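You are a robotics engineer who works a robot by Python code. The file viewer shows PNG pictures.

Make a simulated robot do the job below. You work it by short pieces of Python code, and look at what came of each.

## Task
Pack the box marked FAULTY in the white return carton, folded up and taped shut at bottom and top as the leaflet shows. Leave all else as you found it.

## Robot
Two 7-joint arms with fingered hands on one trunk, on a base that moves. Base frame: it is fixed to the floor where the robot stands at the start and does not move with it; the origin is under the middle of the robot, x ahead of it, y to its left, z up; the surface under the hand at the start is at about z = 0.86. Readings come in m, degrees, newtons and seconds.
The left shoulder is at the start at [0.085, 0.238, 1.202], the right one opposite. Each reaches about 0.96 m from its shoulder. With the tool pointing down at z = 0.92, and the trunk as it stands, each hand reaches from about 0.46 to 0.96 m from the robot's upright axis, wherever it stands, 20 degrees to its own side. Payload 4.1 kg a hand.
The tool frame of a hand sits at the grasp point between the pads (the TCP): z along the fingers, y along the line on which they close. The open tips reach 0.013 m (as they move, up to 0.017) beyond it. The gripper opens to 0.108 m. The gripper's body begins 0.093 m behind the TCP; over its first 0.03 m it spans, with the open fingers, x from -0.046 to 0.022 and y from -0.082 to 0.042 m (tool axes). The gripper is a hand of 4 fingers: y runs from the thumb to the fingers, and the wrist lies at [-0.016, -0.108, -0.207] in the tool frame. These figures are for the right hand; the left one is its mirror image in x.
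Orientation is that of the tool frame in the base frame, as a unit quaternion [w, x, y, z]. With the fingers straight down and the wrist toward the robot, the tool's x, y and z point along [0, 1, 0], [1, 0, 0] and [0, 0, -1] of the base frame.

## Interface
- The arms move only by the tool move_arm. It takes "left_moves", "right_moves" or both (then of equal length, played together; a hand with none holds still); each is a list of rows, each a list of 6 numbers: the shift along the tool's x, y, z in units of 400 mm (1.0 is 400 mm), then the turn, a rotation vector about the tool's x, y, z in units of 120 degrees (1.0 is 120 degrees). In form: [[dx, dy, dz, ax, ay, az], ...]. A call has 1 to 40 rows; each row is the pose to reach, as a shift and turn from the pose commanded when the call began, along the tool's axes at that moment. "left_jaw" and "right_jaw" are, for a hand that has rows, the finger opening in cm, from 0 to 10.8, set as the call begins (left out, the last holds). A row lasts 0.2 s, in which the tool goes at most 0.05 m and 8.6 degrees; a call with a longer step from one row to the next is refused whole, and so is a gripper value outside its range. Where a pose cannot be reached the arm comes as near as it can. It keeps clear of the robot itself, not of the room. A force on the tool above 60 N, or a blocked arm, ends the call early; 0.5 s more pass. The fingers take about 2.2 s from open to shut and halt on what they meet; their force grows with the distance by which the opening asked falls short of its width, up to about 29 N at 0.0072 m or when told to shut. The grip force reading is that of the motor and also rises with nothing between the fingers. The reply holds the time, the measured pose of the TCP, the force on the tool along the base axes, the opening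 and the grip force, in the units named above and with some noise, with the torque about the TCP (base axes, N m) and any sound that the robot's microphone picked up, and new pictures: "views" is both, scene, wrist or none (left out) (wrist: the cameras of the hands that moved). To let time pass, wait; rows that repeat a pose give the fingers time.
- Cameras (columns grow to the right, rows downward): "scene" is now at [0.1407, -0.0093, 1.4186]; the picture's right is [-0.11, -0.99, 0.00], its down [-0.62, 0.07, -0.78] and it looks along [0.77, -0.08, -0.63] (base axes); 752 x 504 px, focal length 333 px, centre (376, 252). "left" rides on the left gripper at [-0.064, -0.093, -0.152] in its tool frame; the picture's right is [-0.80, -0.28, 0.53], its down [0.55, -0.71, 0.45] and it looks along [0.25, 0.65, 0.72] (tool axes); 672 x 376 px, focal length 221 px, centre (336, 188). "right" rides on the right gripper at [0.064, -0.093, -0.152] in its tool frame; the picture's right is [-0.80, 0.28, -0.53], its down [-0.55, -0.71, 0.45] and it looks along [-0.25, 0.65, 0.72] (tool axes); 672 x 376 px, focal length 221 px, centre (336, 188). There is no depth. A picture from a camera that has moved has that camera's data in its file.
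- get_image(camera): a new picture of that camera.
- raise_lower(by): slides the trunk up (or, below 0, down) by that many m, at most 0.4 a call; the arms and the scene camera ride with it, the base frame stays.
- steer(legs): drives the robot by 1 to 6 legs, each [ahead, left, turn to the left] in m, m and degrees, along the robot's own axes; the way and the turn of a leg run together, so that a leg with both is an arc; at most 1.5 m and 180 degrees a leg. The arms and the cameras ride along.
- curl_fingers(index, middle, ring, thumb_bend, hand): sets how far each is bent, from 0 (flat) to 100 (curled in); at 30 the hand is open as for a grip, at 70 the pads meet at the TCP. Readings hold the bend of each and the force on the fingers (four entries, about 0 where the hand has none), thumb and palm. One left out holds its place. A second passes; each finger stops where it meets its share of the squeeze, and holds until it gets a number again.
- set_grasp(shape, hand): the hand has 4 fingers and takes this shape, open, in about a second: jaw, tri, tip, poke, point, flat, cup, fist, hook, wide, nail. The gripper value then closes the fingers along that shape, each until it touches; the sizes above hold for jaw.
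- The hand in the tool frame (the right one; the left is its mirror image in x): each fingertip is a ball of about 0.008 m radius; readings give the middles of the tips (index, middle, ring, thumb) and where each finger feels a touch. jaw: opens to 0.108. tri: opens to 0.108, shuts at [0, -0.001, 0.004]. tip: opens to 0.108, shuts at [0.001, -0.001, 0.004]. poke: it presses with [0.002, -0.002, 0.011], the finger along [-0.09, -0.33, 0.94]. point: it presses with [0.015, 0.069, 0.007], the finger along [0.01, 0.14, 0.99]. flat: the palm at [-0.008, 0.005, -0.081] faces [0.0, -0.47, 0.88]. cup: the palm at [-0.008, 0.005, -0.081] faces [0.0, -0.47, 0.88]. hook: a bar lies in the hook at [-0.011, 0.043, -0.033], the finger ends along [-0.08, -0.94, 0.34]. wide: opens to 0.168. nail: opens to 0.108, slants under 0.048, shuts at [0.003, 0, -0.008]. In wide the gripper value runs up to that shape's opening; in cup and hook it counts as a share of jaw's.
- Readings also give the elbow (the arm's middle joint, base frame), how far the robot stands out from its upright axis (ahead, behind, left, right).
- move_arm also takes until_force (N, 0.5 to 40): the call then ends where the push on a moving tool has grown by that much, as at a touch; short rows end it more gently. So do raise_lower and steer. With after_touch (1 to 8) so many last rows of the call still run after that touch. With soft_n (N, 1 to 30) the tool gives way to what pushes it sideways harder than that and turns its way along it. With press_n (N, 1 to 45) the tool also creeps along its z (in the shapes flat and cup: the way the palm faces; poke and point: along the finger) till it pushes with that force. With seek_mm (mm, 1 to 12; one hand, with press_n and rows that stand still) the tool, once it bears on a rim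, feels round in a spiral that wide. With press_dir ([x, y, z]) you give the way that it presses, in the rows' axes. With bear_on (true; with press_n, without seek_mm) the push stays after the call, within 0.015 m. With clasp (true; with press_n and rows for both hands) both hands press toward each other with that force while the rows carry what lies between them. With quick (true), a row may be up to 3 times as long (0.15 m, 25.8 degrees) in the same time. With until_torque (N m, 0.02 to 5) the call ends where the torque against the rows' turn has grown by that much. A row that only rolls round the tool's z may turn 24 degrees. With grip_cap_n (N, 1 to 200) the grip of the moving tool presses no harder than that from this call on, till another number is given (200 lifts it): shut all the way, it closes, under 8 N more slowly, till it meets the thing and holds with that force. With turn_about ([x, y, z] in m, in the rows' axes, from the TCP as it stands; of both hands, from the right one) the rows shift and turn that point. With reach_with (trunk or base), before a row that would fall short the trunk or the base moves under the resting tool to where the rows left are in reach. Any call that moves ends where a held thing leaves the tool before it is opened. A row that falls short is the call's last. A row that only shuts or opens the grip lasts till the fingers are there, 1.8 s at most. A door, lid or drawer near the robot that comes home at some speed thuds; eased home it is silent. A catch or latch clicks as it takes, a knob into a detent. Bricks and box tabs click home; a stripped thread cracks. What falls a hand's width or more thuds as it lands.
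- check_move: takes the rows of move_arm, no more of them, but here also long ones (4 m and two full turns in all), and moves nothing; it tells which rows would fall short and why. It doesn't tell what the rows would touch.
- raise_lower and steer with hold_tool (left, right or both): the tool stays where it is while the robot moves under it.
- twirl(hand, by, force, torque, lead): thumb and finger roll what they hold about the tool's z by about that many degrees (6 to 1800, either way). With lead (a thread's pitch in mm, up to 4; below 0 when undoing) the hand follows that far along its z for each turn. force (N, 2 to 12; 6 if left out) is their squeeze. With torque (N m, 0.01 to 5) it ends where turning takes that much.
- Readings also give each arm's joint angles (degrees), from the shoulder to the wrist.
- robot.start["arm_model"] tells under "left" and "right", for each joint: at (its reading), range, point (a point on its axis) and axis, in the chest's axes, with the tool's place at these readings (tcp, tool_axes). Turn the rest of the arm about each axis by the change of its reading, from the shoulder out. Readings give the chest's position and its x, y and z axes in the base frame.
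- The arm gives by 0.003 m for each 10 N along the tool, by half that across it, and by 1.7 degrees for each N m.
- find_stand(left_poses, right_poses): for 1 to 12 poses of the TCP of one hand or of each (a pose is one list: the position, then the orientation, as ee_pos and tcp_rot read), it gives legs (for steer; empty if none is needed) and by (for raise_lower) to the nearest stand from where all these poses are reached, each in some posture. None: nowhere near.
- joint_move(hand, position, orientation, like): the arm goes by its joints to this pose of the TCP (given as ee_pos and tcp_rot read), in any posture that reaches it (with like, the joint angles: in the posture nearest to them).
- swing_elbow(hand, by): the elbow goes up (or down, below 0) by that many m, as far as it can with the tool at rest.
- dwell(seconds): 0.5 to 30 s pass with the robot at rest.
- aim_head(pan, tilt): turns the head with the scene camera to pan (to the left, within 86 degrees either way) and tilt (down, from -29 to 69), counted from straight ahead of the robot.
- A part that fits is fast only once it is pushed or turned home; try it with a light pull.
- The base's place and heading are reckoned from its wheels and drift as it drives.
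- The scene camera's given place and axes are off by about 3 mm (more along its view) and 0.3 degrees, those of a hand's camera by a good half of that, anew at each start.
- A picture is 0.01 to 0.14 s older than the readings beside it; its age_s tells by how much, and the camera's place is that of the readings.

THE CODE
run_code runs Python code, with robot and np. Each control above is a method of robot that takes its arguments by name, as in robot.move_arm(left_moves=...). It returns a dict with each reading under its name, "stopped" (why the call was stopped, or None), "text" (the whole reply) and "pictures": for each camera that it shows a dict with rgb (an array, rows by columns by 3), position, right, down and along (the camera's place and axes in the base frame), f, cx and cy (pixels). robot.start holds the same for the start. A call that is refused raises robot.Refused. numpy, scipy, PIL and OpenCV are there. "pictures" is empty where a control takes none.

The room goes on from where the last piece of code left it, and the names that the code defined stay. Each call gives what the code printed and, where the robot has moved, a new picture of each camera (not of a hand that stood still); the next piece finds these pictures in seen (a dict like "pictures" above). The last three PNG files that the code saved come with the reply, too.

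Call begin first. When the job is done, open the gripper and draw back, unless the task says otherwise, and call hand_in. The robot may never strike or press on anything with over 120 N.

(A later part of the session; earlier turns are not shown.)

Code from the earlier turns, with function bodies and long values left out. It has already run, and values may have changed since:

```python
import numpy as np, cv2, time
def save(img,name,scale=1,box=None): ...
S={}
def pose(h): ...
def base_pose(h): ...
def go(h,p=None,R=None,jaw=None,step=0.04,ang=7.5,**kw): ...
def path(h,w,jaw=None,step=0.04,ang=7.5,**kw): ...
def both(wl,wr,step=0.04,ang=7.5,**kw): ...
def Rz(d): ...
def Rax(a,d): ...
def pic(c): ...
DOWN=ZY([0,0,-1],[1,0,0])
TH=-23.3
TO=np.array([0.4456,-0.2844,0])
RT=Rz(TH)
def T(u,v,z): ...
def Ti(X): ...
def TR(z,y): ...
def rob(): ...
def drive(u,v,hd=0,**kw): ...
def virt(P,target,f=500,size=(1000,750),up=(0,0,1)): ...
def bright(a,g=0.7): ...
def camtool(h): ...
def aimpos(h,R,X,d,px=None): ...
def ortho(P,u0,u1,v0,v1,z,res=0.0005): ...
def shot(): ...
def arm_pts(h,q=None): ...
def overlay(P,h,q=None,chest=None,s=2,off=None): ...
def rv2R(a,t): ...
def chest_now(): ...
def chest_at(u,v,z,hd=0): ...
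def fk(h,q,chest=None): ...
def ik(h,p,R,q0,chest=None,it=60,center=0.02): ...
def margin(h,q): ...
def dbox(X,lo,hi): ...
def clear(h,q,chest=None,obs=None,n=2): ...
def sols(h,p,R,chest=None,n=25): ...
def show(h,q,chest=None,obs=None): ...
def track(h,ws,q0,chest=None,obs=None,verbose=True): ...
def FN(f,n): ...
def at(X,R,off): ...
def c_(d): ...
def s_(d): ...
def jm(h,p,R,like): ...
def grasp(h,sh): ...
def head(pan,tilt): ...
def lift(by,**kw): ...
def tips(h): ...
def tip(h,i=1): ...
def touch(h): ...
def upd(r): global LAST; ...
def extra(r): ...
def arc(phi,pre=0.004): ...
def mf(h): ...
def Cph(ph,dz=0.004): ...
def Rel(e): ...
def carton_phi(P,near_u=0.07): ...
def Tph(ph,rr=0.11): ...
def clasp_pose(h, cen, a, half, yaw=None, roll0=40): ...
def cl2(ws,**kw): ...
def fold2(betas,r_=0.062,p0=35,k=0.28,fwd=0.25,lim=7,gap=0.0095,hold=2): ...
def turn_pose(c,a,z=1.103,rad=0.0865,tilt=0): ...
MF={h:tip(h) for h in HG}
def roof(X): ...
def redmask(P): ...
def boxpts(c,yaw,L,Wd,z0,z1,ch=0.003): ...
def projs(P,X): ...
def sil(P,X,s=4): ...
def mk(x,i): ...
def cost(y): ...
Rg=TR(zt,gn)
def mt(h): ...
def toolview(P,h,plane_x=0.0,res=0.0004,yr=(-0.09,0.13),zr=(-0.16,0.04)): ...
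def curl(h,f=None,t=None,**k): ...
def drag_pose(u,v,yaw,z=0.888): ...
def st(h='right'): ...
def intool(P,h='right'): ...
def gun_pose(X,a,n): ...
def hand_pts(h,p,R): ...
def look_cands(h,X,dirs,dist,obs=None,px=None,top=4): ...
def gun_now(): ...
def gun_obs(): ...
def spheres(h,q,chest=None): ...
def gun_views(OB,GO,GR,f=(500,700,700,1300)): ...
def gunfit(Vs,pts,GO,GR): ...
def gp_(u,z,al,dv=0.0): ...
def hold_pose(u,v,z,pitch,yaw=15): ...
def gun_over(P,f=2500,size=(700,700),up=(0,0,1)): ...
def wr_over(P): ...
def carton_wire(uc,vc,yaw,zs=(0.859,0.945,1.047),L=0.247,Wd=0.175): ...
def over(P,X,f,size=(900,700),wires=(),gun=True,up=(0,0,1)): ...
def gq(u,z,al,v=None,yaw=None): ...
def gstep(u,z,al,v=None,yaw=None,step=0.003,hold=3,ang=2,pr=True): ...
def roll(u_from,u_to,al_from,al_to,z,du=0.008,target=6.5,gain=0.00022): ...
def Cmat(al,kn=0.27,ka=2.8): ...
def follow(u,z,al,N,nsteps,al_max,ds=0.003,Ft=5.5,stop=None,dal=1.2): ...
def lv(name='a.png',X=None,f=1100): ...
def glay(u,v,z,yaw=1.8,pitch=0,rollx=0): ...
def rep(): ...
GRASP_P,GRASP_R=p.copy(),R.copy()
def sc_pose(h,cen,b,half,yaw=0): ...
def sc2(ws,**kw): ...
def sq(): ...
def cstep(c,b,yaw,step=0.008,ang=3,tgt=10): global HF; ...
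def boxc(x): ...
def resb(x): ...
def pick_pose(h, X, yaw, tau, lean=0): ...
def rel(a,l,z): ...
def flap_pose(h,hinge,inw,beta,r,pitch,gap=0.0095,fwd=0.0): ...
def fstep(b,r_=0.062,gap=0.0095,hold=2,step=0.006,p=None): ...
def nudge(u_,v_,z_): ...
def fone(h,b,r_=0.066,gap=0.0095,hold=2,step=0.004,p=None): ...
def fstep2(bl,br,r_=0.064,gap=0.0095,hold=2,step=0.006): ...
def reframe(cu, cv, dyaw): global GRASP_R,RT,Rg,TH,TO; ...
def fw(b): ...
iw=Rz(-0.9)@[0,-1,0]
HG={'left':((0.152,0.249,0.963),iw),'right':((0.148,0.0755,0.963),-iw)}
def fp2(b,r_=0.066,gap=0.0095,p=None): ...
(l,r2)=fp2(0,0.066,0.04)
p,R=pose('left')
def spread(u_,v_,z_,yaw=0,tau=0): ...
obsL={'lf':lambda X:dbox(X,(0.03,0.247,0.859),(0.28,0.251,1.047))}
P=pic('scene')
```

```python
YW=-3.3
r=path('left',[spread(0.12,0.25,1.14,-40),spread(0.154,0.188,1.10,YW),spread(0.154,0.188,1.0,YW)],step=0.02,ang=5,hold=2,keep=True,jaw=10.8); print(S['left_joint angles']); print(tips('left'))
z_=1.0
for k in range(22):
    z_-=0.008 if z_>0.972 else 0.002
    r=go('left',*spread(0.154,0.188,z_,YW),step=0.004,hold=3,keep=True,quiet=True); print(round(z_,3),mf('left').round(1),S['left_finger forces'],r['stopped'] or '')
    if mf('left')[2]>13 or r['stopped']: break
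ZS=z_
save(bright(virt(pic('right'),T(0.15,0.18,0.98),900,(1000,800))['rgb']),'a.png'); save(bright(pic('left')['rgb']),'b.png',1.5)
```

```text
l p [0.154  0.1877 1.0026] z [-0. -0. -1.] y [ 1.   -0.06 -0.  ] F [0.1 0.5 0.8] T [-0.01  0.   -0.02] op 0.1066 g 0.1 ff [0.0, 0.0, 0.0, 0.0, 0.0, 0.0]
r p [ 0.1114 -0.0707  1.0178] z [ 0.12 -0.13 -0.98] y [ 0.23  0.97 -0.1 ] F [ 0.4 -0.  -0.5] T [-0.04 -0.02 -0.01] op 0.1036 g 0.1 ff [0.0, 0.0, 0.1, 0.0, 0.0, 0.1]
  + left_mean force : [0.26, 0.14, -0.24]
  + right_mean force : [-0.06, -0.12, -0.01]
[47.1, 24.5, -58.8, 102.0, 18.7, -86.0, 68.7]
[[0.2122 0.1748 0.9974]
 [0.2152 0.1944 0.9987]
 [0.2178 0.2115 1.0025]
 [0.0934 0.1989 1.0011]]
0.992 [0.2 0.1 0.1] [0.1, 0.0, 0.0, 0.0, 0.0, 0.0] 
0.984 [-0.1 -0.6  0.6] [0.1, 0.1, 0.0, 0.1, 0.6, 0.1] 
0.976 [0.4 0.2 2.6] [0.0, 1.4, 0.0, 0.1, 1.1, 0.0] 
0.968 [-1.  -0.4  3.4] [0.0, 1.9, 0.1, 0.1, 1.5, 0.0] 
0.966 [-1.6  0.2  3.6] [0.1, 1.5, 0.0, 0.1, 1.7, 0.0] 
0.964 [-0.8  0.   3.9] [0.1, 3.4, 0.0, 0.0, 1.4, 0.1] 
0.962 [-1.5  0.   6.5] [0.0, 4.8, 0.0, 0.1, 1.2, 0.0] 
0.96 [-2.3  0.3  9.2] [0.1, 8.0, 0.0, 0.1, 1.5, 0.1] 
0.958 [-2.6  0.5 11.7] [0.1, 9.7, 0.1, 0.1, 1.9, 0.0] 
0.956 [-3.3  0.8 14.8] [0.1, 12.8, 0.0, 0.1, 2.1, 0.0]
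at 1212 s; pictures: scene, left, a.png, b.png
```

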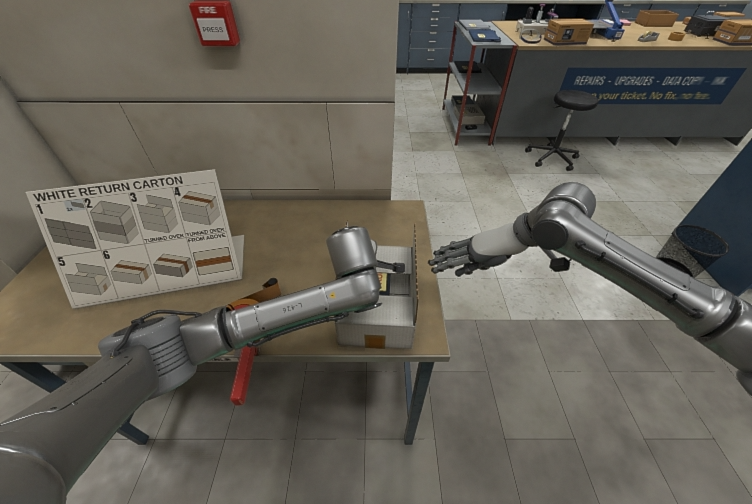

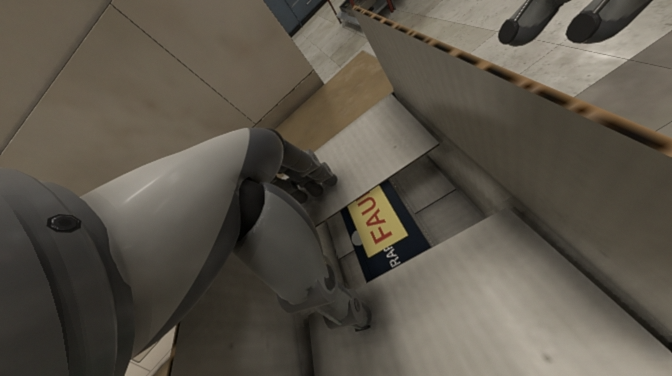

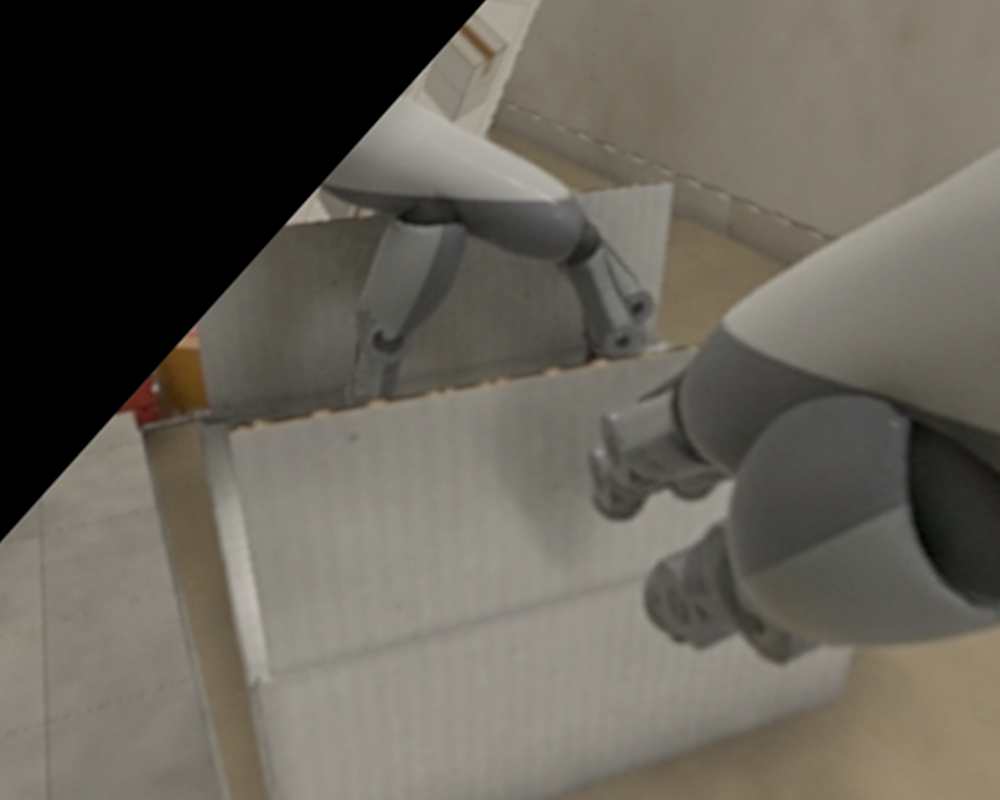

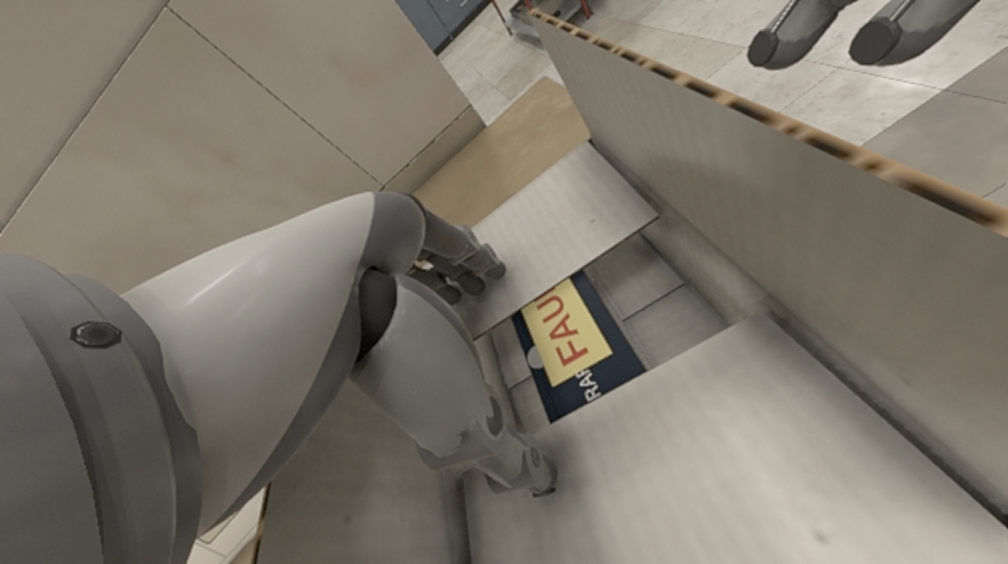

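```python
for tau in (-1.5,-3,-4.5):
    r=go('left',*spread(0.154,0.188,ZS-0.0003*abs(tau),YW,tau),step=0.004,ang=1,hold=3,keep=True,quiet=True); print(tau,mf('left').round(1),S['left_finger forces'])
    if S['left_finger forces'][4]>4.5: break
iw=Rz(YW)@[0,-1,0]
HG={'left':((0.155,0.248,0.963),iw),'right':((0.165,0.0745,0.963),-iw)}
def fone(h,b,r_=0.066,gap=0.0095,hold=2,step=0.004,p=None):
    r=go(h,*flap_pose(h,*HG[h],b,r_,35+0.2*b if p is None else p,gap,fw(b)),step=step,ang=3,hold=hold,keep=True,quiet=True)
    print(h,b,r['stopped'] or '',mf('left').round(1),mf('right').round(1),S['left_finger forces'][:5],S['right_finger forces'][:5]); return r
fone('right',0,gap=0.012,step=0.008)
for b in (4,9,15,22,30,40,50,60):
    r=fone('right',b)
    if r['stopped'] or np.linalg.norm(mf('right'))>9.5: break
save(bright(pic('left')['rgb']),'b.png',1.5)
```

```text
-1.5 [-0.7  1.  16.1] [0.0, 6.3, 0.0, 0.0, 9.6, 0.1]
right 0  [-1.4  0.4 16.8] [-0.1  0.1  0. ] [0.0, 8.8, 0.1, 0.0, 8.8] [0.1, 0.0, 0.1, 0.0, 0.0]
right 4  [-1.4  1.2 17. ] [-0.4 -2.2  0.2] [0.0, 8.9, 0.0, 0.0, 8.7] [0.0, 2.2, 0.0, 0.0, 0.0]
right 9  [-1.5  1.4 16.5] [-0.9 -3.9  0.1] [0.0, 8.6, 0.1, 0.1, 8.6] [0.1, 3.7, 0.0, 0.1, 0.0]
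right 15  [-1.   1.9 16.8] [-1.2 -5.4  0.2] [0.1, 6.2, 0.1, 0.0, 11.2] [0.0, 5.4, 0.0, 0.0, 0.0]
right 22  [ 0.1  2.2 16.5] [-0.9 -6.3  0.3] [0.0, 7.5, 0.0, 0.0, 9.3] [0.0, 5.8, 0.1, 0.0, 0.0]
right 30  [-0.1  2.  16.7] [-0.5 -5.3  1.8] [0.0, 7.9, 0.0, 0.0, 9.3] [0.0, 4.8, 0.1, 0.0, 0.0]
right 40  [ 0.4  1.4 16.1] [-0.2 -4.6  2.2] [0.0, 7.4, 0.0, 0.0, 9.3] [0.0, 4.0, 0.1, 0.0, 0.0]
right 50  [ 1.2  1.1 15.8] [ 0.  -4.2  2.6] [0.0, 6.3, 0.1, 0.0, 9.8] [0.1, 4.0, 0.1, 0.1, 0.0]
right 60  [ 1.1  0.9 16.3] [-0.2 -2.7  3.9] [0.1, 6.8, 0.1, 0.1, 9.7] [0.1, 4.6, 0.0, 0.0, 0.0]
at 1230 s; pictures: scene, right, b.png
```

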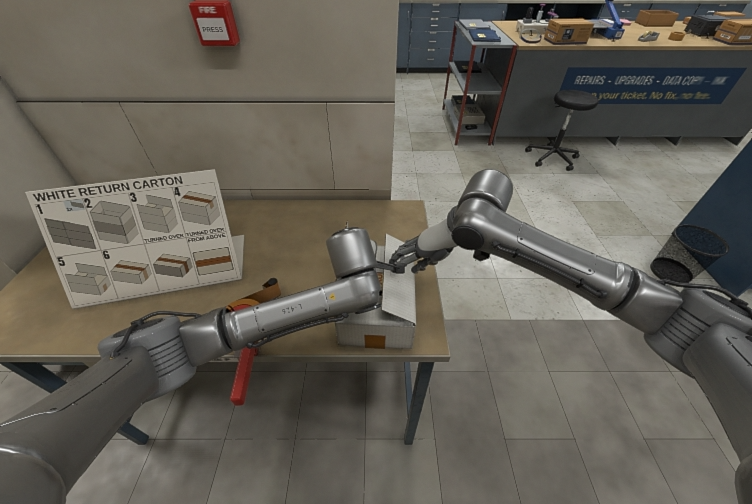

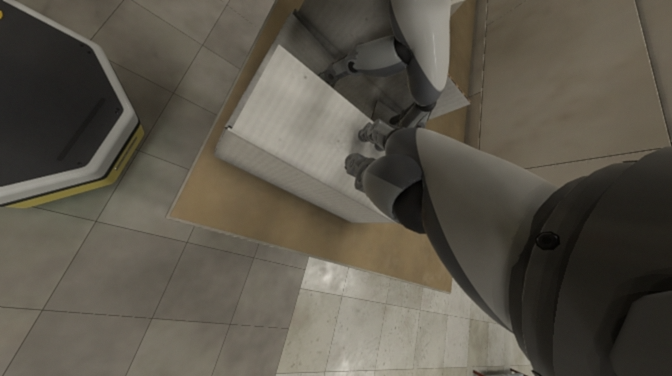

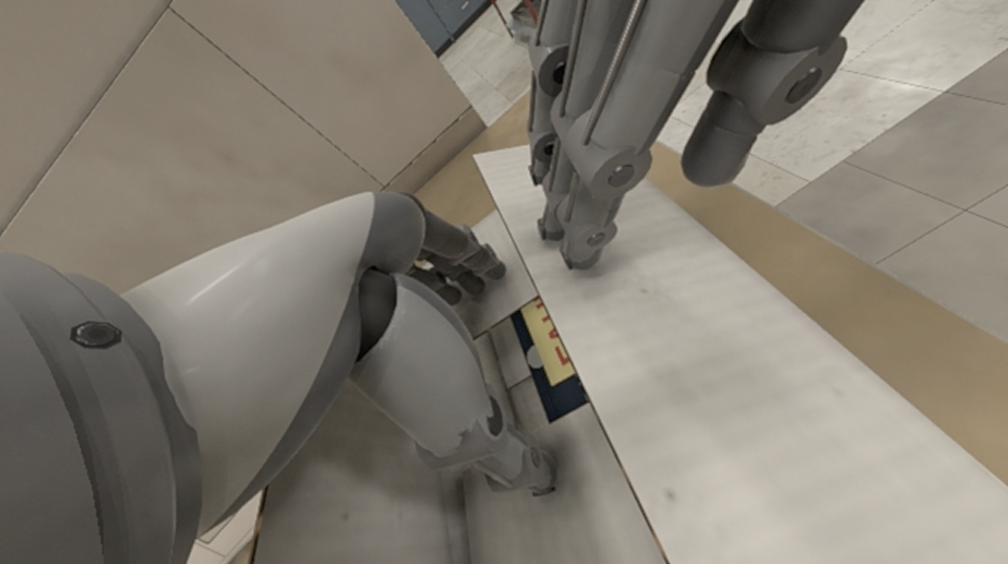

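```python
for b in (70,78,84,88,90,92,94,96,98,100,102):
    r=fone('right',b,r_=0.06,hold=3)
    if r['stopped'] or mf('right')[2]>13: break
BR=b
p,R=base_pose('left')
r=go('left',p+[0,0,0.03]+RT@[0,0.003,0],R,step=0.004,hold=2,keep=True,quiet=True); print(mf('left'),mf('right'))
r=go('left',*spread(0.154,0.195,1.11,YW),step=0.012,hold=1,keep=True,quiet=True); print(mf('left'),mf('right'))
p,R=flap_pose('left',*HG['left'],0,0.066,35,0.04,0.25)
r=path('left',[spread(0.12,0.28,1.14,-40),(p+[0,0,0.10],R)],step=0.02,ang=5,keep=True,quiet=True)
grasp('left','flat'); print(S['left_joint angles'],mf('right'))
P=pic('scene'); save(np.hstack([ortho(P,-0.04,0.34,0.0,0.32,0.962,0.0004),ortho(P,-0.04,0.34,0.0,0.32,1.046,0.0004)]),'b.png')
```

```text
right 70  [ 1.2 -0.1 16.1] [-0.4 -0.   4.2] [0.0, 6.7, 0.0, 0.0, 9.4] [0.0, 3.8, 0.0, 0.0, 0.1]
right 78  [ 1.   0.2 16.2] [ 0.1 -0.8  4.2] [0.1, 6.7, 0.0, 0.1, 9.6] [0.1, 4.2, 0.1, 0.1, 0.0]
right 84  [ 1.4  0.3 16.3] [-0.1 -2.7  3.6] [0.1, 6.8, 0.0, 0.1, 9.5] [0.2, 3.5, 0.1, 0.0, 0.0]
right 88  [ 1.5 -0.1 16.4] [-0.2 -2.3  3.3] [0.0, 7.0, 0.0, 0.1, 9.2] [0.0, 3.5, 0.0, 0.0, 0.1]
right 90  [ 1.3 -0.1 16.2] [-0.2 -1.3  3.4] [0.0, 6.9, 0.1, 0.1, 9.5] [0.0, 3.6, 0.0, 0.1, 0.0]
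right 92  [ 1.5 -0.2 16.3] [-0.5 -0.9  3.6] [0.0, 5.3, 0.0, 0.0, 10.9] [0.1, 3.5, 0.1, 0.0, 0.0]
right 94  [ 1.7 -0.3 15.6] [-0.3 -0.8  3.4] [0.0, 7.6, 0.0, 0.0, 8.8] [0.0, 3.3, 0.0, 0.1, 0.0]
right 96  [ 1.6 -0.5 16.3] [-0.2 -0.7  3.4] [0.1, 6.3, 0.0, 0.0, 9.7] [0.0, 3.2, 0.0, 0.1, 0.0]
right 98  [ 2.   0.1 15.8] [-0.6 -1.1  6.6] [0.0, 6.1, 0.1, 0.1, 9.8] [0.0, 6.5, 0.0, 0.0, 0.0]
right 100  [ 1.9  0.1 15.8] [-0.8 -2.1  8.3] [0.1, 6.3, 0.0, 0.1, 9.6] [0.1, 7.6, 0.0, 0.0, 0.0]
right 102  [ 1.7  0.8 15.2] [-2.  -3.8 11.4] [0.0, 5.9, 0.0, 0.1, 9.7] [0.0, 11.3, 0.1, 0.0, 0.0]
[ 0.19  0.11 -0.18] [-1.71 -3.59 12.21]
[-0.27 -0.13  0.3 ] [-1.9  -3.16 12.5 ]
[49.7, 58.6, -39.7, 109.9, 85.8, -73.4, -30.5] [ 0.38 -2.6  11.9 ]
at 1258 s; pictures: scene, right, left, b.png
```

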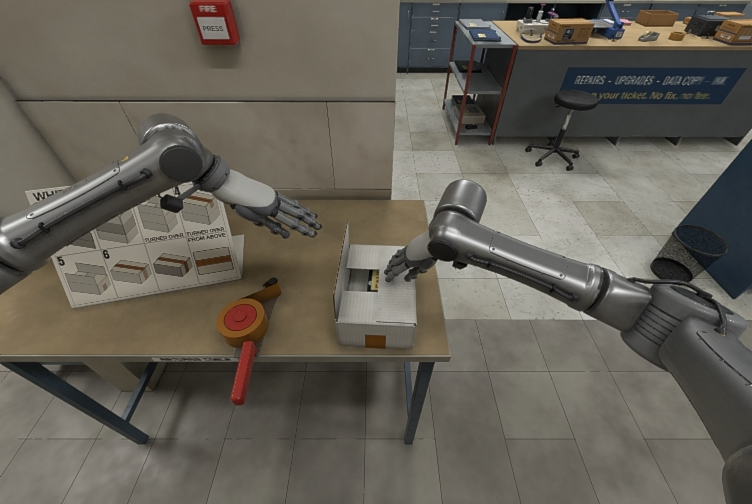

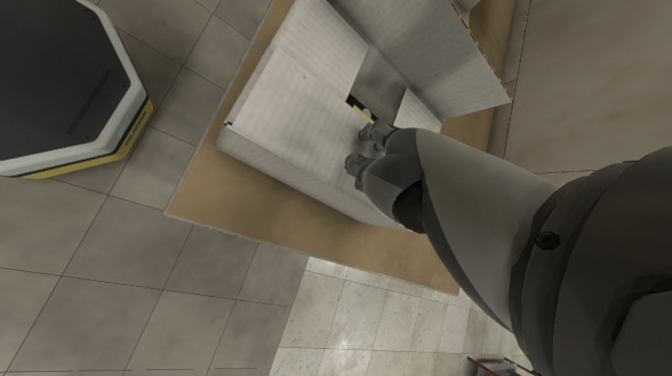

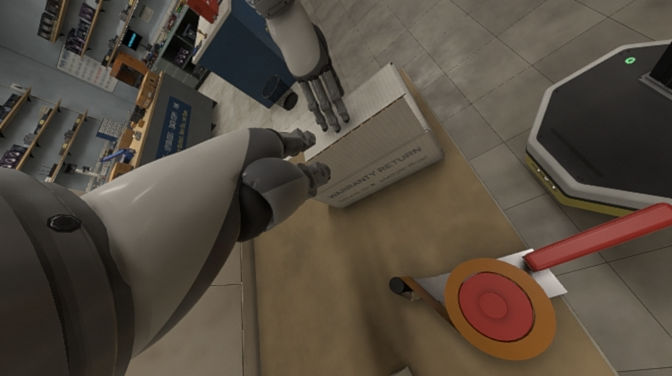

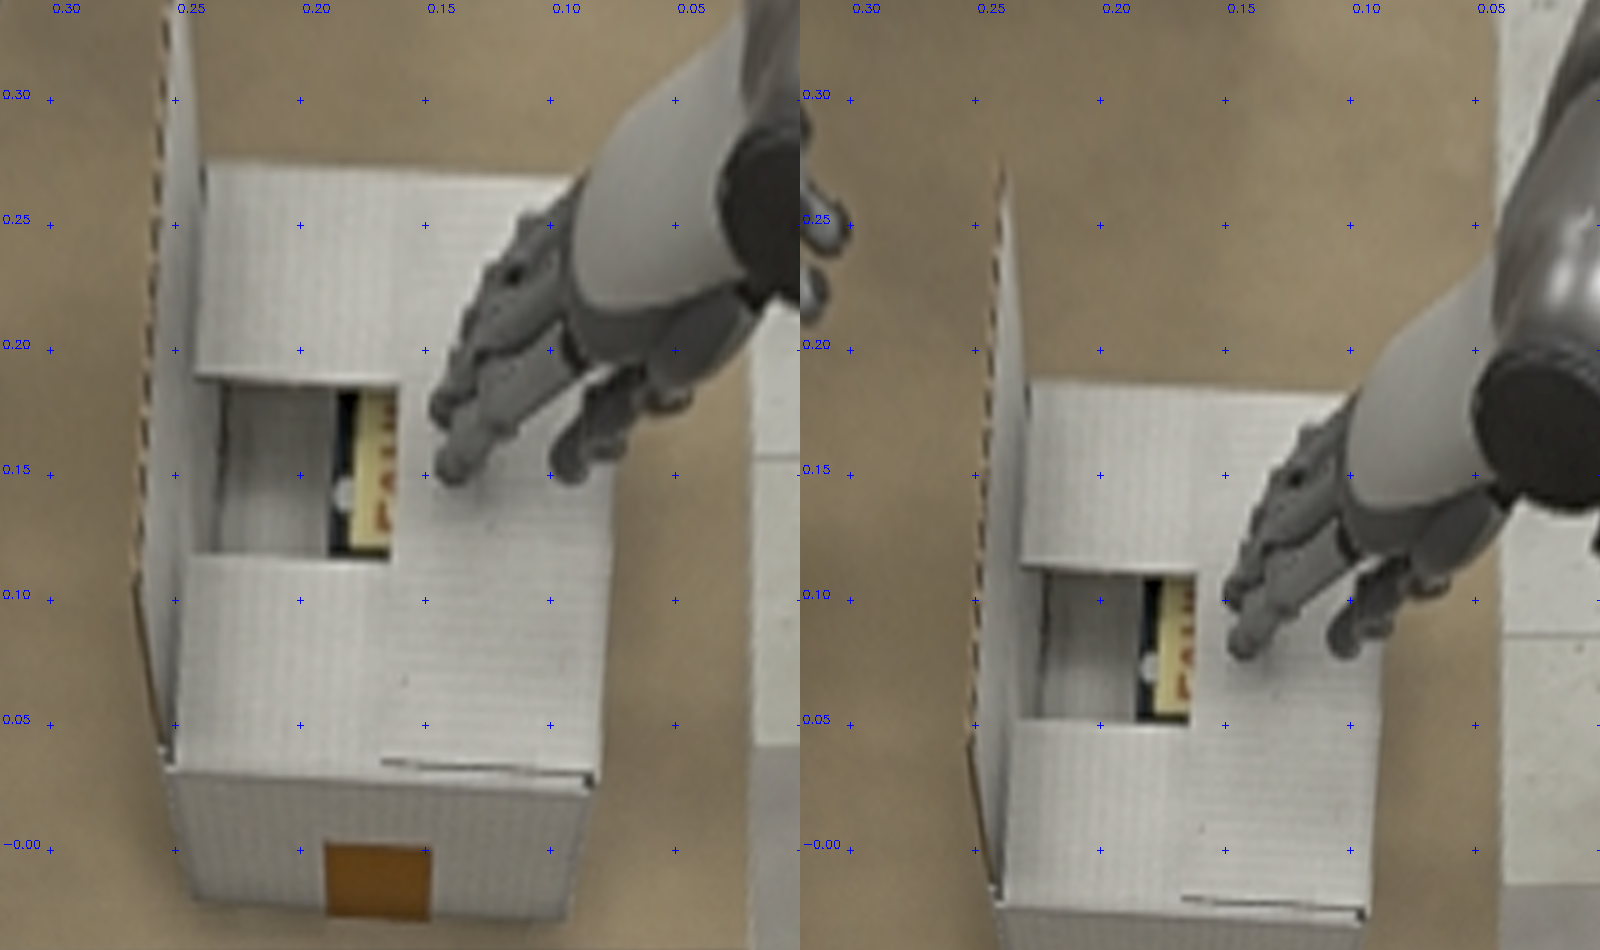

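```python
MF['left']=np.array(S['left_fingertips'][1])
HG['left']=((0.165,0.2475,0.963),iw)
fone('left',0,gap=0.04,step=0.015); fone('left',1,gap=0.011,step=0.008)
for b in (6,11,16,22,30,40,50,60,70,80,88,92,95,98,100,102,104):
    r=fone('left',b,r_=0.066 if b<70 else 0.06,hold=2 if b<88 else 3)
    if r['stopped'] or (np.linalg.norm(mf('left'))>9.5 and b<88) or mf('left')[2]>10: break
BL=b
if b>=88:
    r=upd(robot.dwell(seconds=20)); print(mf('left'),mf('right'))
P=pic('scene'); save(ortho(P,-0.04,0.34,0.0,0.32,0.962,0.0004),'b.png')
```

```text
left 0  [ 0.  -0.2 -0. ] [-0.9 -2.2 12.3] [0.0, 0.1, 0.0, 0.1, 0.0] [0.0, 11.8, 0.0, 0.0, 0.0]
left 1  [-0.1  1.2  0.4] [-1.  -2.  11.5] [0.1, 1.4, 0.1, 0.0, 0.0] [0.1, 12.0, 0.0, 0.0, 0.0]
left 6  [-0.1  2.8  0.7] [-1.1 -3.3 12.4] [0.1, 2.9, 0.1, 0.0, 0.1] [0.0, 12.1, 0.0, 0.1, 0.1]
left 11  [0.8 4.3 0.1] [-0.5 -3.4 11.6] [0.0, 4.2, 0.0, 0.0, 0.1] [0.1, 12.0, 0.0, 0.0, 0.0]
left 16  [-0.1  5.6  0.4] [-0.8 -2.7 12.3] [0.1, 5.4, 0.0, 0.0, 0.0] [0.0, 12.5, 0.0, 0.0, 0.0]
left 22  [-0.1  5.9  0.8] [-0.9 -2.5 12.2] [0.0, 5.7, 0.0, 0.0, 0.1] [0.0, 12.0, 0.0, 0.0, 0.1]
left 30  [0.1 5.9 1. ] [-0.8 -2.2 12. ] [0.1, 5.6, 0.0, 0.0, 0.0] [0.0, 11.7, 0.0, 0.0, 0.1]
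left 40  [0.4 5.2 2.1] [-0.6 -1.8 11.6] [0.1, 5.1, 0.1, 0.0, 0.0] [0.0, 11.5, 0.1, 0.0, 0.0]
left 50  [0.4 3.2 2.7] [-0.1 -1.7 11.3] [0.1, 4.3, 0.0, 0.0, 0.0] [0.1, 10.9, 0.1, 0.1, 0.0]
left 60  [0.7 2.9 2.8] [-0.2 -1.3 11.7] [0.0, 4.0, 0.0, 0.0, 0.0] [0.0, 11.3, 0.0, 0.1, 0.1]
left 70  [ 0.5 -0.4  4.6] [-0.1 -0.  11.2] [0.0, 4.5, 0.1, 0.0, 0.1] [0.0, 11.1, 0.0, 0.0, 0.1]
left 80  [0.  0.5 4. ] [ 0.3 -0.1 11.5] [0.0, 4.4, 0.0, 0.0, 0.0] [0.0, 11.2, 0.1, 0.1, 0.0]
left 88  [-0.2  0.8  4.3] [ 0.4 -0.4 11. ] [0.0, 4.4, 0.0, 0.0, 0.0] [0.0, 10.9, 0.1, 0.1, 0.1]
left 92  [-0.5  1.5  3.3] [-0.1 -0.4 11.3] [2.1, 1.5, 0.0, 0.1, 0.0] [0.0, 10.8, 0.0, 0.1, 0.0]
left 95  [-0.1 -2.2  3.5] [ 0.1 -0.  10.9] [0.0, 3.5, 0.0, 0.0, 0.0] [0.0, 11.0, 0.1, 0.1, 0.0]
left 98  [-0.6 -0.2  8.2] [ 1.   0.3 10.9] [0.0, 7.3, 0.1, 0.0, 0.0] [0.0, 11.0, 0.1, 0.0, 0.0]
left 100  [-1.1  0.9  9.8] [ 0.5  0.3 11. ] [0.1, 10.6, 0.0, 0.0, 0.0] [0.0, 10.9, 0.0, 0.0, 0.1]
left 102  [-2.1  2.2 12.7] [ 1.2  0.  10.8] [0.0, 12.9, 0.0, 0.0, 0.0] [0.1, 10.7, 0.0, 0.0, 0.0]
[-1.39  2.19 12.49] [ 0.62 -0.09 10.81]
at 1303 s; pictures: scene, left, b.png
```

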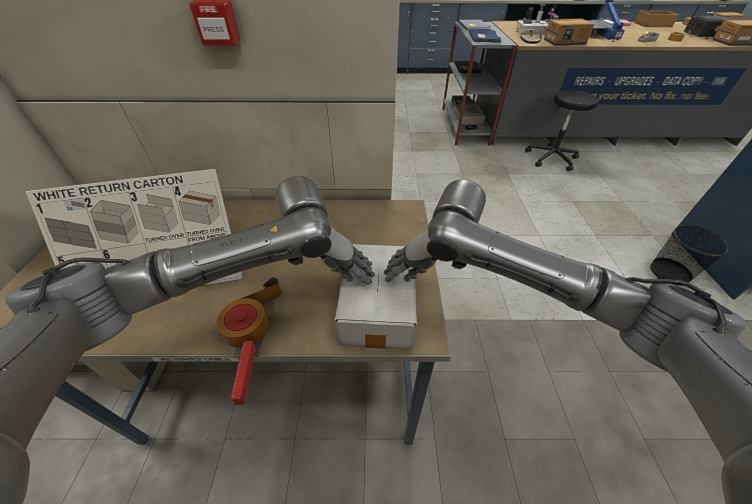

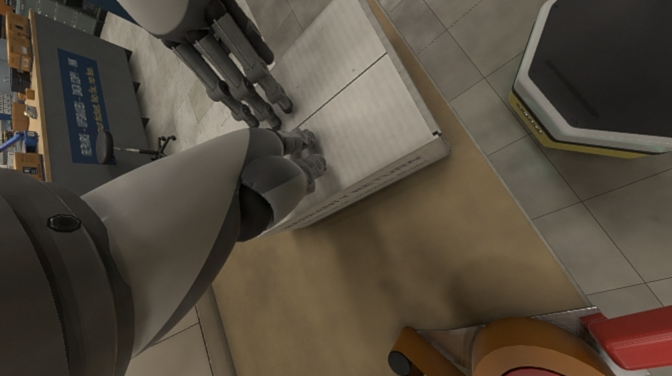

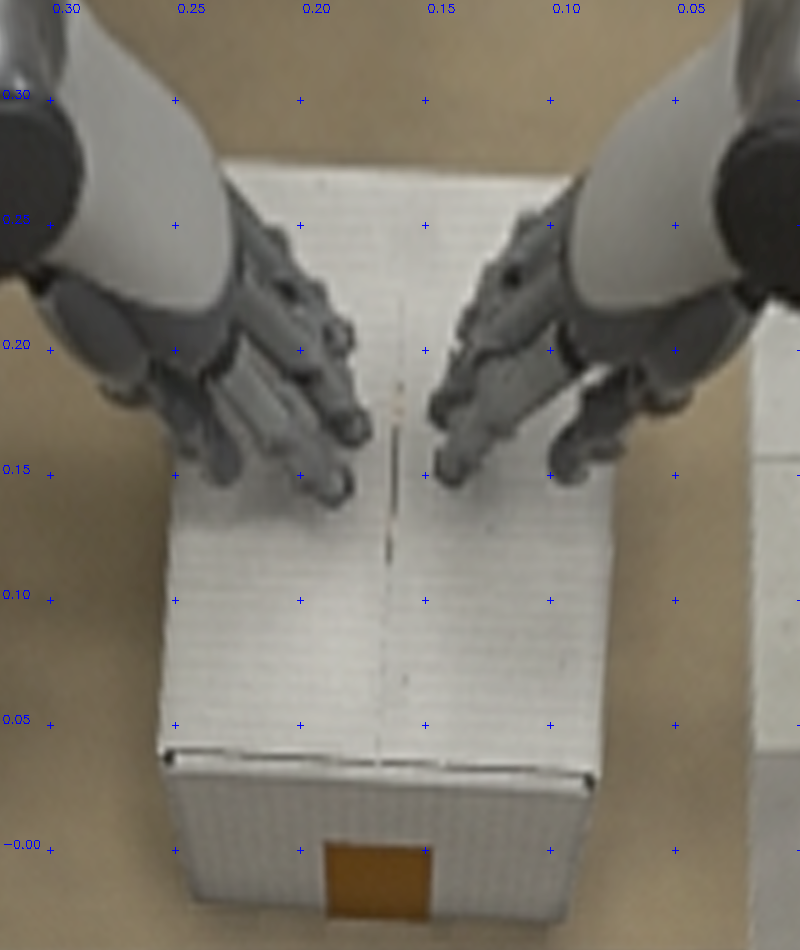

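```python
def fstep2(bl,br,r_=0.06,gap=0.0095,hold=2,step=0.006):
    l=fp2(bl,r_,gap)[0]; r2=fp2(br,r_,gap)[1]; r=both([l],[r2],step=step,ang=3,hold=hold,keep=True,quiet=True)
    print(bl,br,r['stopped'] or '',mf('left').round(1),mf('right').round(1),S['left_finger forces'][:3],S['right_finger forces'][:3],tips('left')[1][2].round(4),tips('right')[1][2].round(4)); return r
for b in (98,95,92,88,82,76,70,64):
    fstep2(b,b,hold=3)
fstep2(50,50,gap=0.03)
pl,Rl=pose('left'); pr,Rr=pose('right')
r=both([(pl+[0,0,0.12]+RT@[-0.05,0.05,0],Rl)],[(pr+[0,0,0.12]+RT@[-0.05,-0.05,0],Rr)],step=0.02,quiet=True)
P=pic('scene'); save(bright(virt(P,T(0.15,0.16,0.96),1400,(1000,800))['rgb']),'a.png')
```

```text
98 98  [ 0.5 -1.5  6.6] [0.6 1.9 6.3] [0.0, 6.7, 0.1] [0.0, 6.3, 0.0] 0.9693 0.9715
95 95  [ 0.5 -2.5  3.8] [0.4 2.2 3.9] [0.1, 4.2, 0.0] [0.1, 4.4, 0.0] 0.9693 0.9711
92 92  [ 0.3 -1.4  2.6] [0.2 1.5 2.4] [0.1, 2.3, 0.0] [0.0, 2.4, 0.1] 0.972 0.9711
88 88  [ 0.1 -0.6  2.5] [0.1 0.5 2.1] [0.1, 2.3, 0.0] [0.1, 2.3, 0.0] 0.9734 0.9738
82 82  [ 0.1 -0.3  1.1] [0.1 0.6 1.8] [0.0, 2.0, 0.0] [0.1, 1.3, 0.1] 0.9826 0.9799
76 76  [-0.2  0.4  0.9] [-0.7 -0.3  1.2] [0.0, 1.1, 0.1] [0.0, 1.4, 0.0] 0.9859 0.9846
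70 70  [0.  0.  0.4] [-0.2 -0.   0.6] [0.0, 0.9, 0.0] [0.0, 0.1, 0.1] 0.9939 0.9909
64 64  [-0.3  0.1 -0.2] [0.1 0.2 0.3] [0.0, 0.1, 0.1] [0.0, 0.1, 0.0] 0.9911 0.9969
50 50  [0. 0. 0.] [-0.4 -0.2  0.3] [0.0, 0.1, 0.1] [0.0, 0.1, 0.0] 1.0201 1.025
at 1317 s; pictures: scene, right, left, a.png
```

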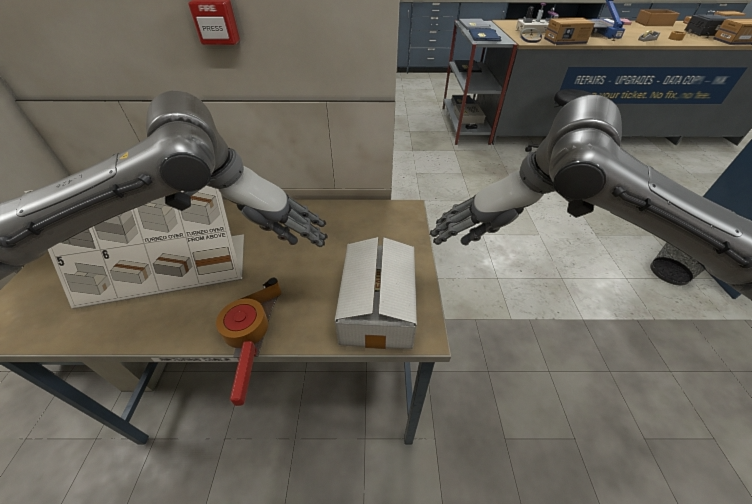

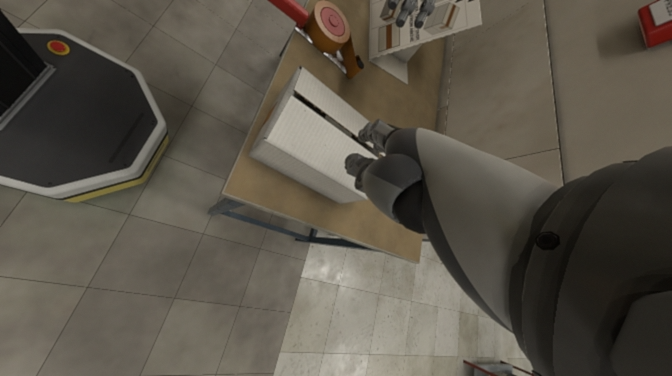

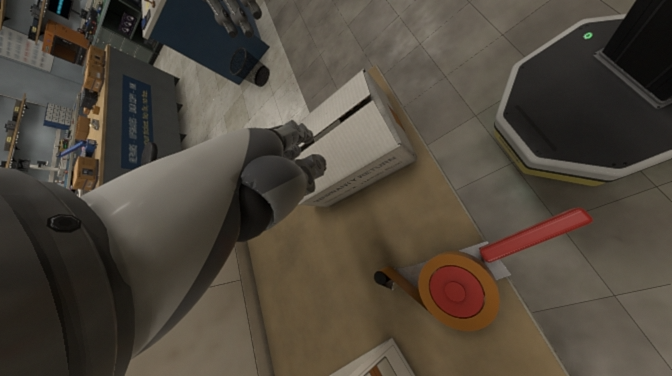

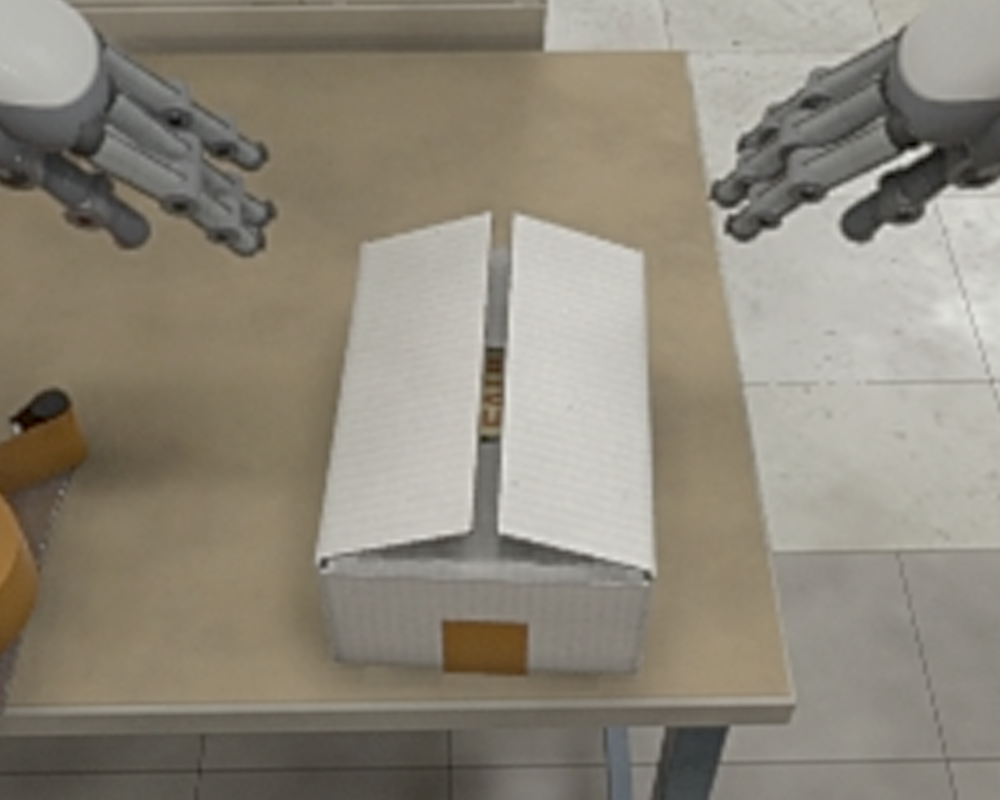

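```python
r=both([(T(-0.0,0.46,1.18),hold_pose(0.1,0.3,1.16,36,10)[1])],[(T(-0.04,-0.06,1.12),glay(0.19,0.425,0.9)[1])],step=0.025,ang=5,quiet=True)
grasp('right','jaw'); lift(0.02)
r=drive(-0.55,0.60,0)
r=go('right',T(-0.06,0.30,1.10),None,step=0.03,jaw=10.0)
P=head(-15,52); save(ortho(P,-0.15,0.3,0.3,0.65,0.9135,0.0005),'a.png'); save(ortho(P,-0.2,0.4,-0.05,1.0,0.859,0.001),'b.png'); print(S['right_joint angles'])
```

```text
chest [-0.495   0.1657  1.3826] None
robot (array([-0.5549,  0.6009]), 0.030000000000001137) None
l p [-0.0529  0.8922  1.2011] z [-0.02  0.14 -0.99] y [ 0.17 -0.98 -0.14] F [-0.8  0.4 -0.4] T [ 0.    0.01 -0.02] op 0.1039 g 0.1 ff [0.0, 0.0, 0.1, 0.0, 0.0, 0.0]
r p [-0.0628  0.3005  1.0998] z [-0.03  0.11 -0.99] y [-0.12  0.99  0.12] F [-0.8  0.4 -0.3] T [0.   0.02 0.  ] op 0.0995 g 0.1 ff [0.1, 0.0, 0.0, 0.1, 0.0, 0.1]
[24.6, 65.5, -17.4, 115.6, 110.5, -81.3, -55.2]
at 1326 s; pictures: scene, right, left, a.png, b.png
```

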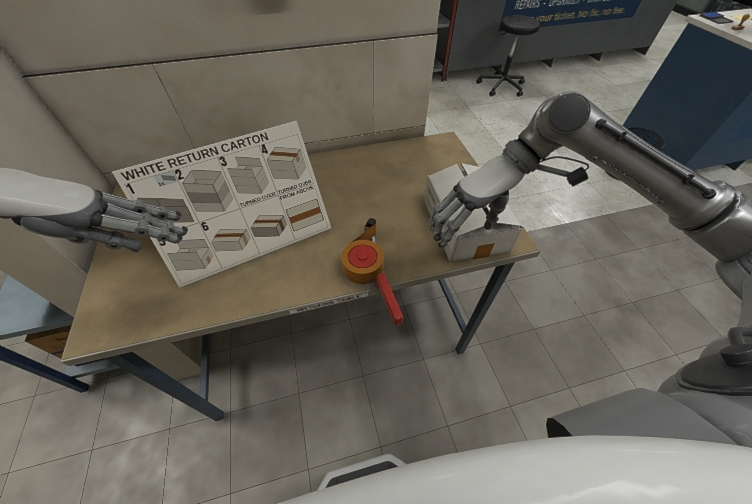

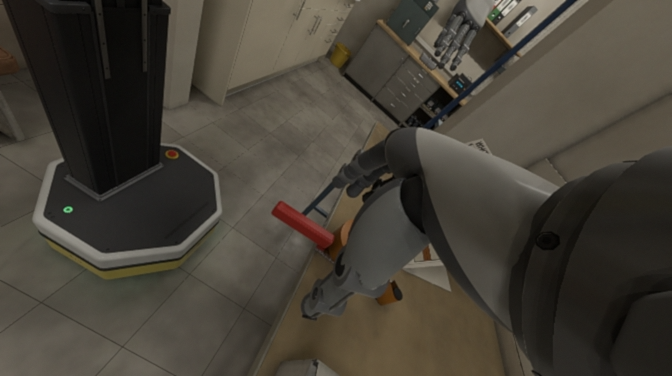

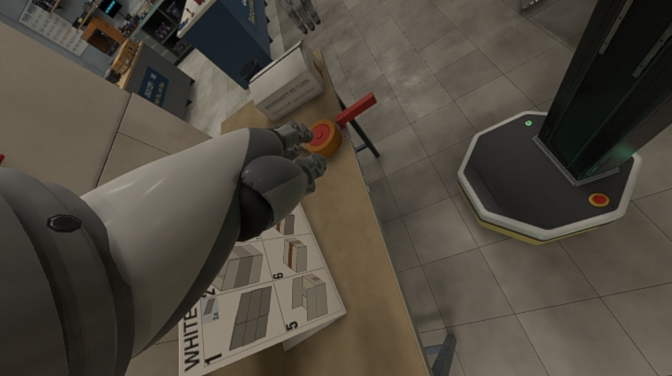

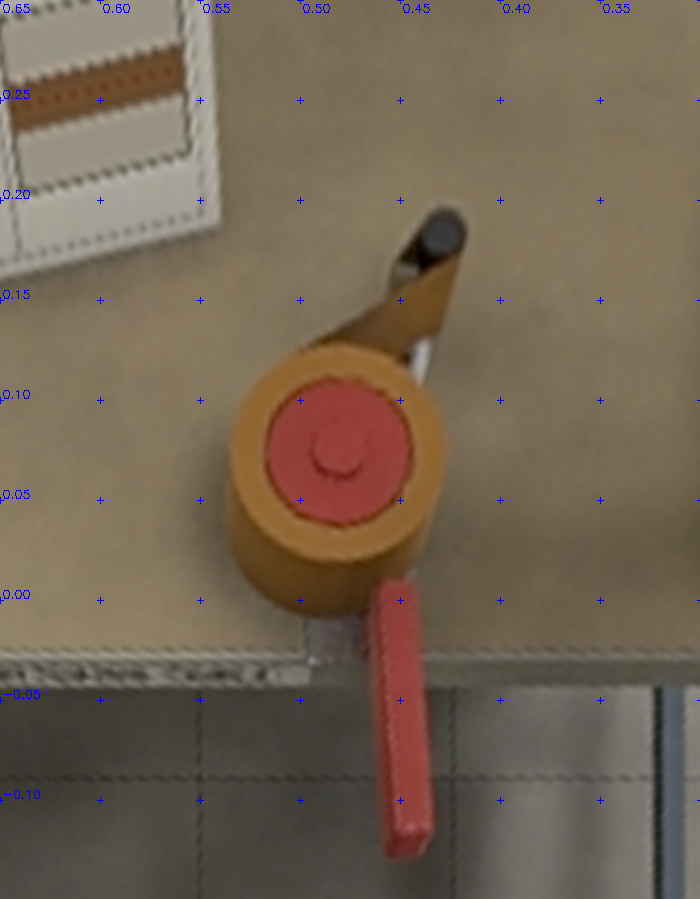

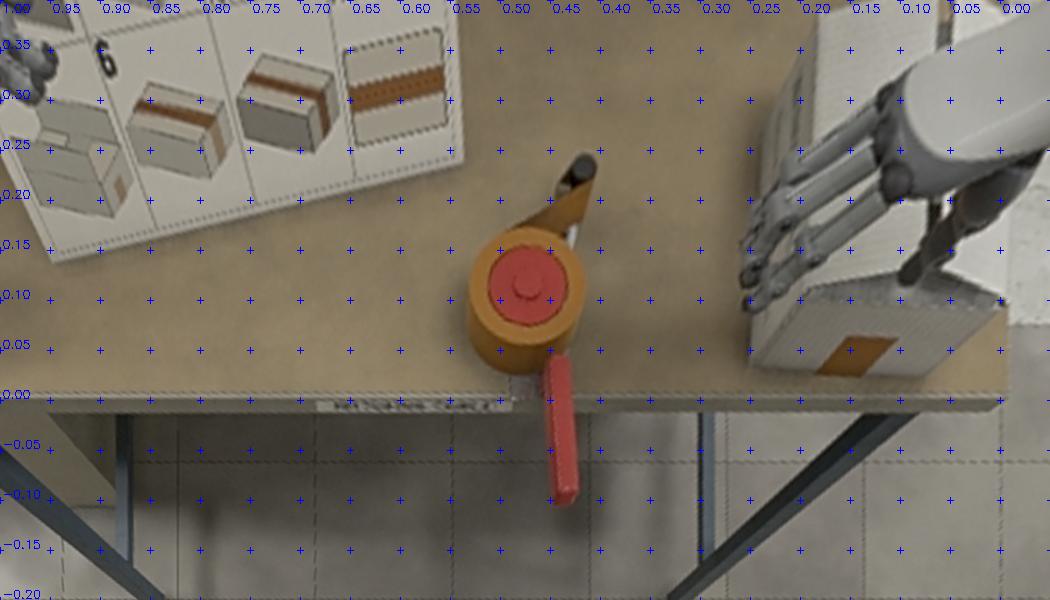

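```python
GU,GV,GY=0.1805,0.427,2.6
r=path('right',[glay(GU,GV,1.08,GY),glay(GU,GV,0.93,GY)],step=0.015,hold=2,keep=True); print(S['right_joint angles']); print(tips('right'))
for z_ in (0.905,0.897,0.893,0.891,0.8895,0.888,0.8865,0.885):
    r=go('right',*glay(GU,GV,z_,GY),step=0.004,hold=3,keep=True,quiet=True); print(z_,mf('right').round(1),S['right_finger forces'],Ti(pose('right')[0]))
    if sum(S['right_finger forces'])>0.8 or r['stopped']: break
P=pic('scene'); im,V=gun_over(P,f=1200,size=(800,800),up=RT@[1,0,0]); save(im,'b.png')
```

```text
l p [-0.0527  0.8928  1.201 ] z [-0.02  0.14 -0.99] y [ 0.17 -0.98 -0.14] F [0.  0.2 0.2] T [-0.   -0.02 -0.01] op 0.1039 g 0.1 ff [0.1, 0.0, 0.1, 0.0, 0.1, 0.0]
r p [-0.0481  0.4427  0.8668] z [-0.04  0.11 -0.99] y [-0.14  0.98  0.12] F [1.2 0.  0. ] T [0.01 0.04 0.02] op 0.0995 g 0.0 ff [0.0, 0.0, 0.1, 0.0, 0.0, 0.0]
  + left_mean force : [-0.15, -0.18, -0.27]
  + right_mean force : [0.72, -0.06, -0.25]
[24.5, 40.4, -40.6, 99.1, 84.4, -67.8, -61.8]
[[-0.0644  0.4975  0.8692]
 [-0.0464  0.5017  0.8691]
 [-0.0281  0.5045  0.8727]
 [-0.0344  0.3881  0.8569]]
0.905 [-0.2  0.2 -0.2] [0.0, 0.0, 0.1, 0.0, 0.1, 0.1] [-0.0485  0.4425  0.8421]
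0.897 [-0.  -0.2  0.3] [0.0, 0.1, 0.0, 0.0, 0.0, 0.0] [-0.048   0.4427  0.8344]
0.893 [-0.3  0.3 -0. ] [0.1, 0.0, 0.0, 0.0, 0.0, 0.0] [-0.0483  0.4421  0.8303]
0.891 [0.3 0.1 0. ] [0.0, 0.0, 0.1, 0.0, 0.0, 0.0] [-0.0493  0.4442  0.8285]
0.8895 [ 0.1  0.1 -0.2] [0.0, 0.0, 0.1, 0.0, 0.0, 0.1] [-0.0482  0.4445  0.8265]
0.888 [-0.2 -0.4  1.4] [0.0, 0.1, 0.0, 0.0, 0.0, 1.1] [-0.049   0.4429  0.8258]
at 1338 s; pictures: scene, right, b.png
```

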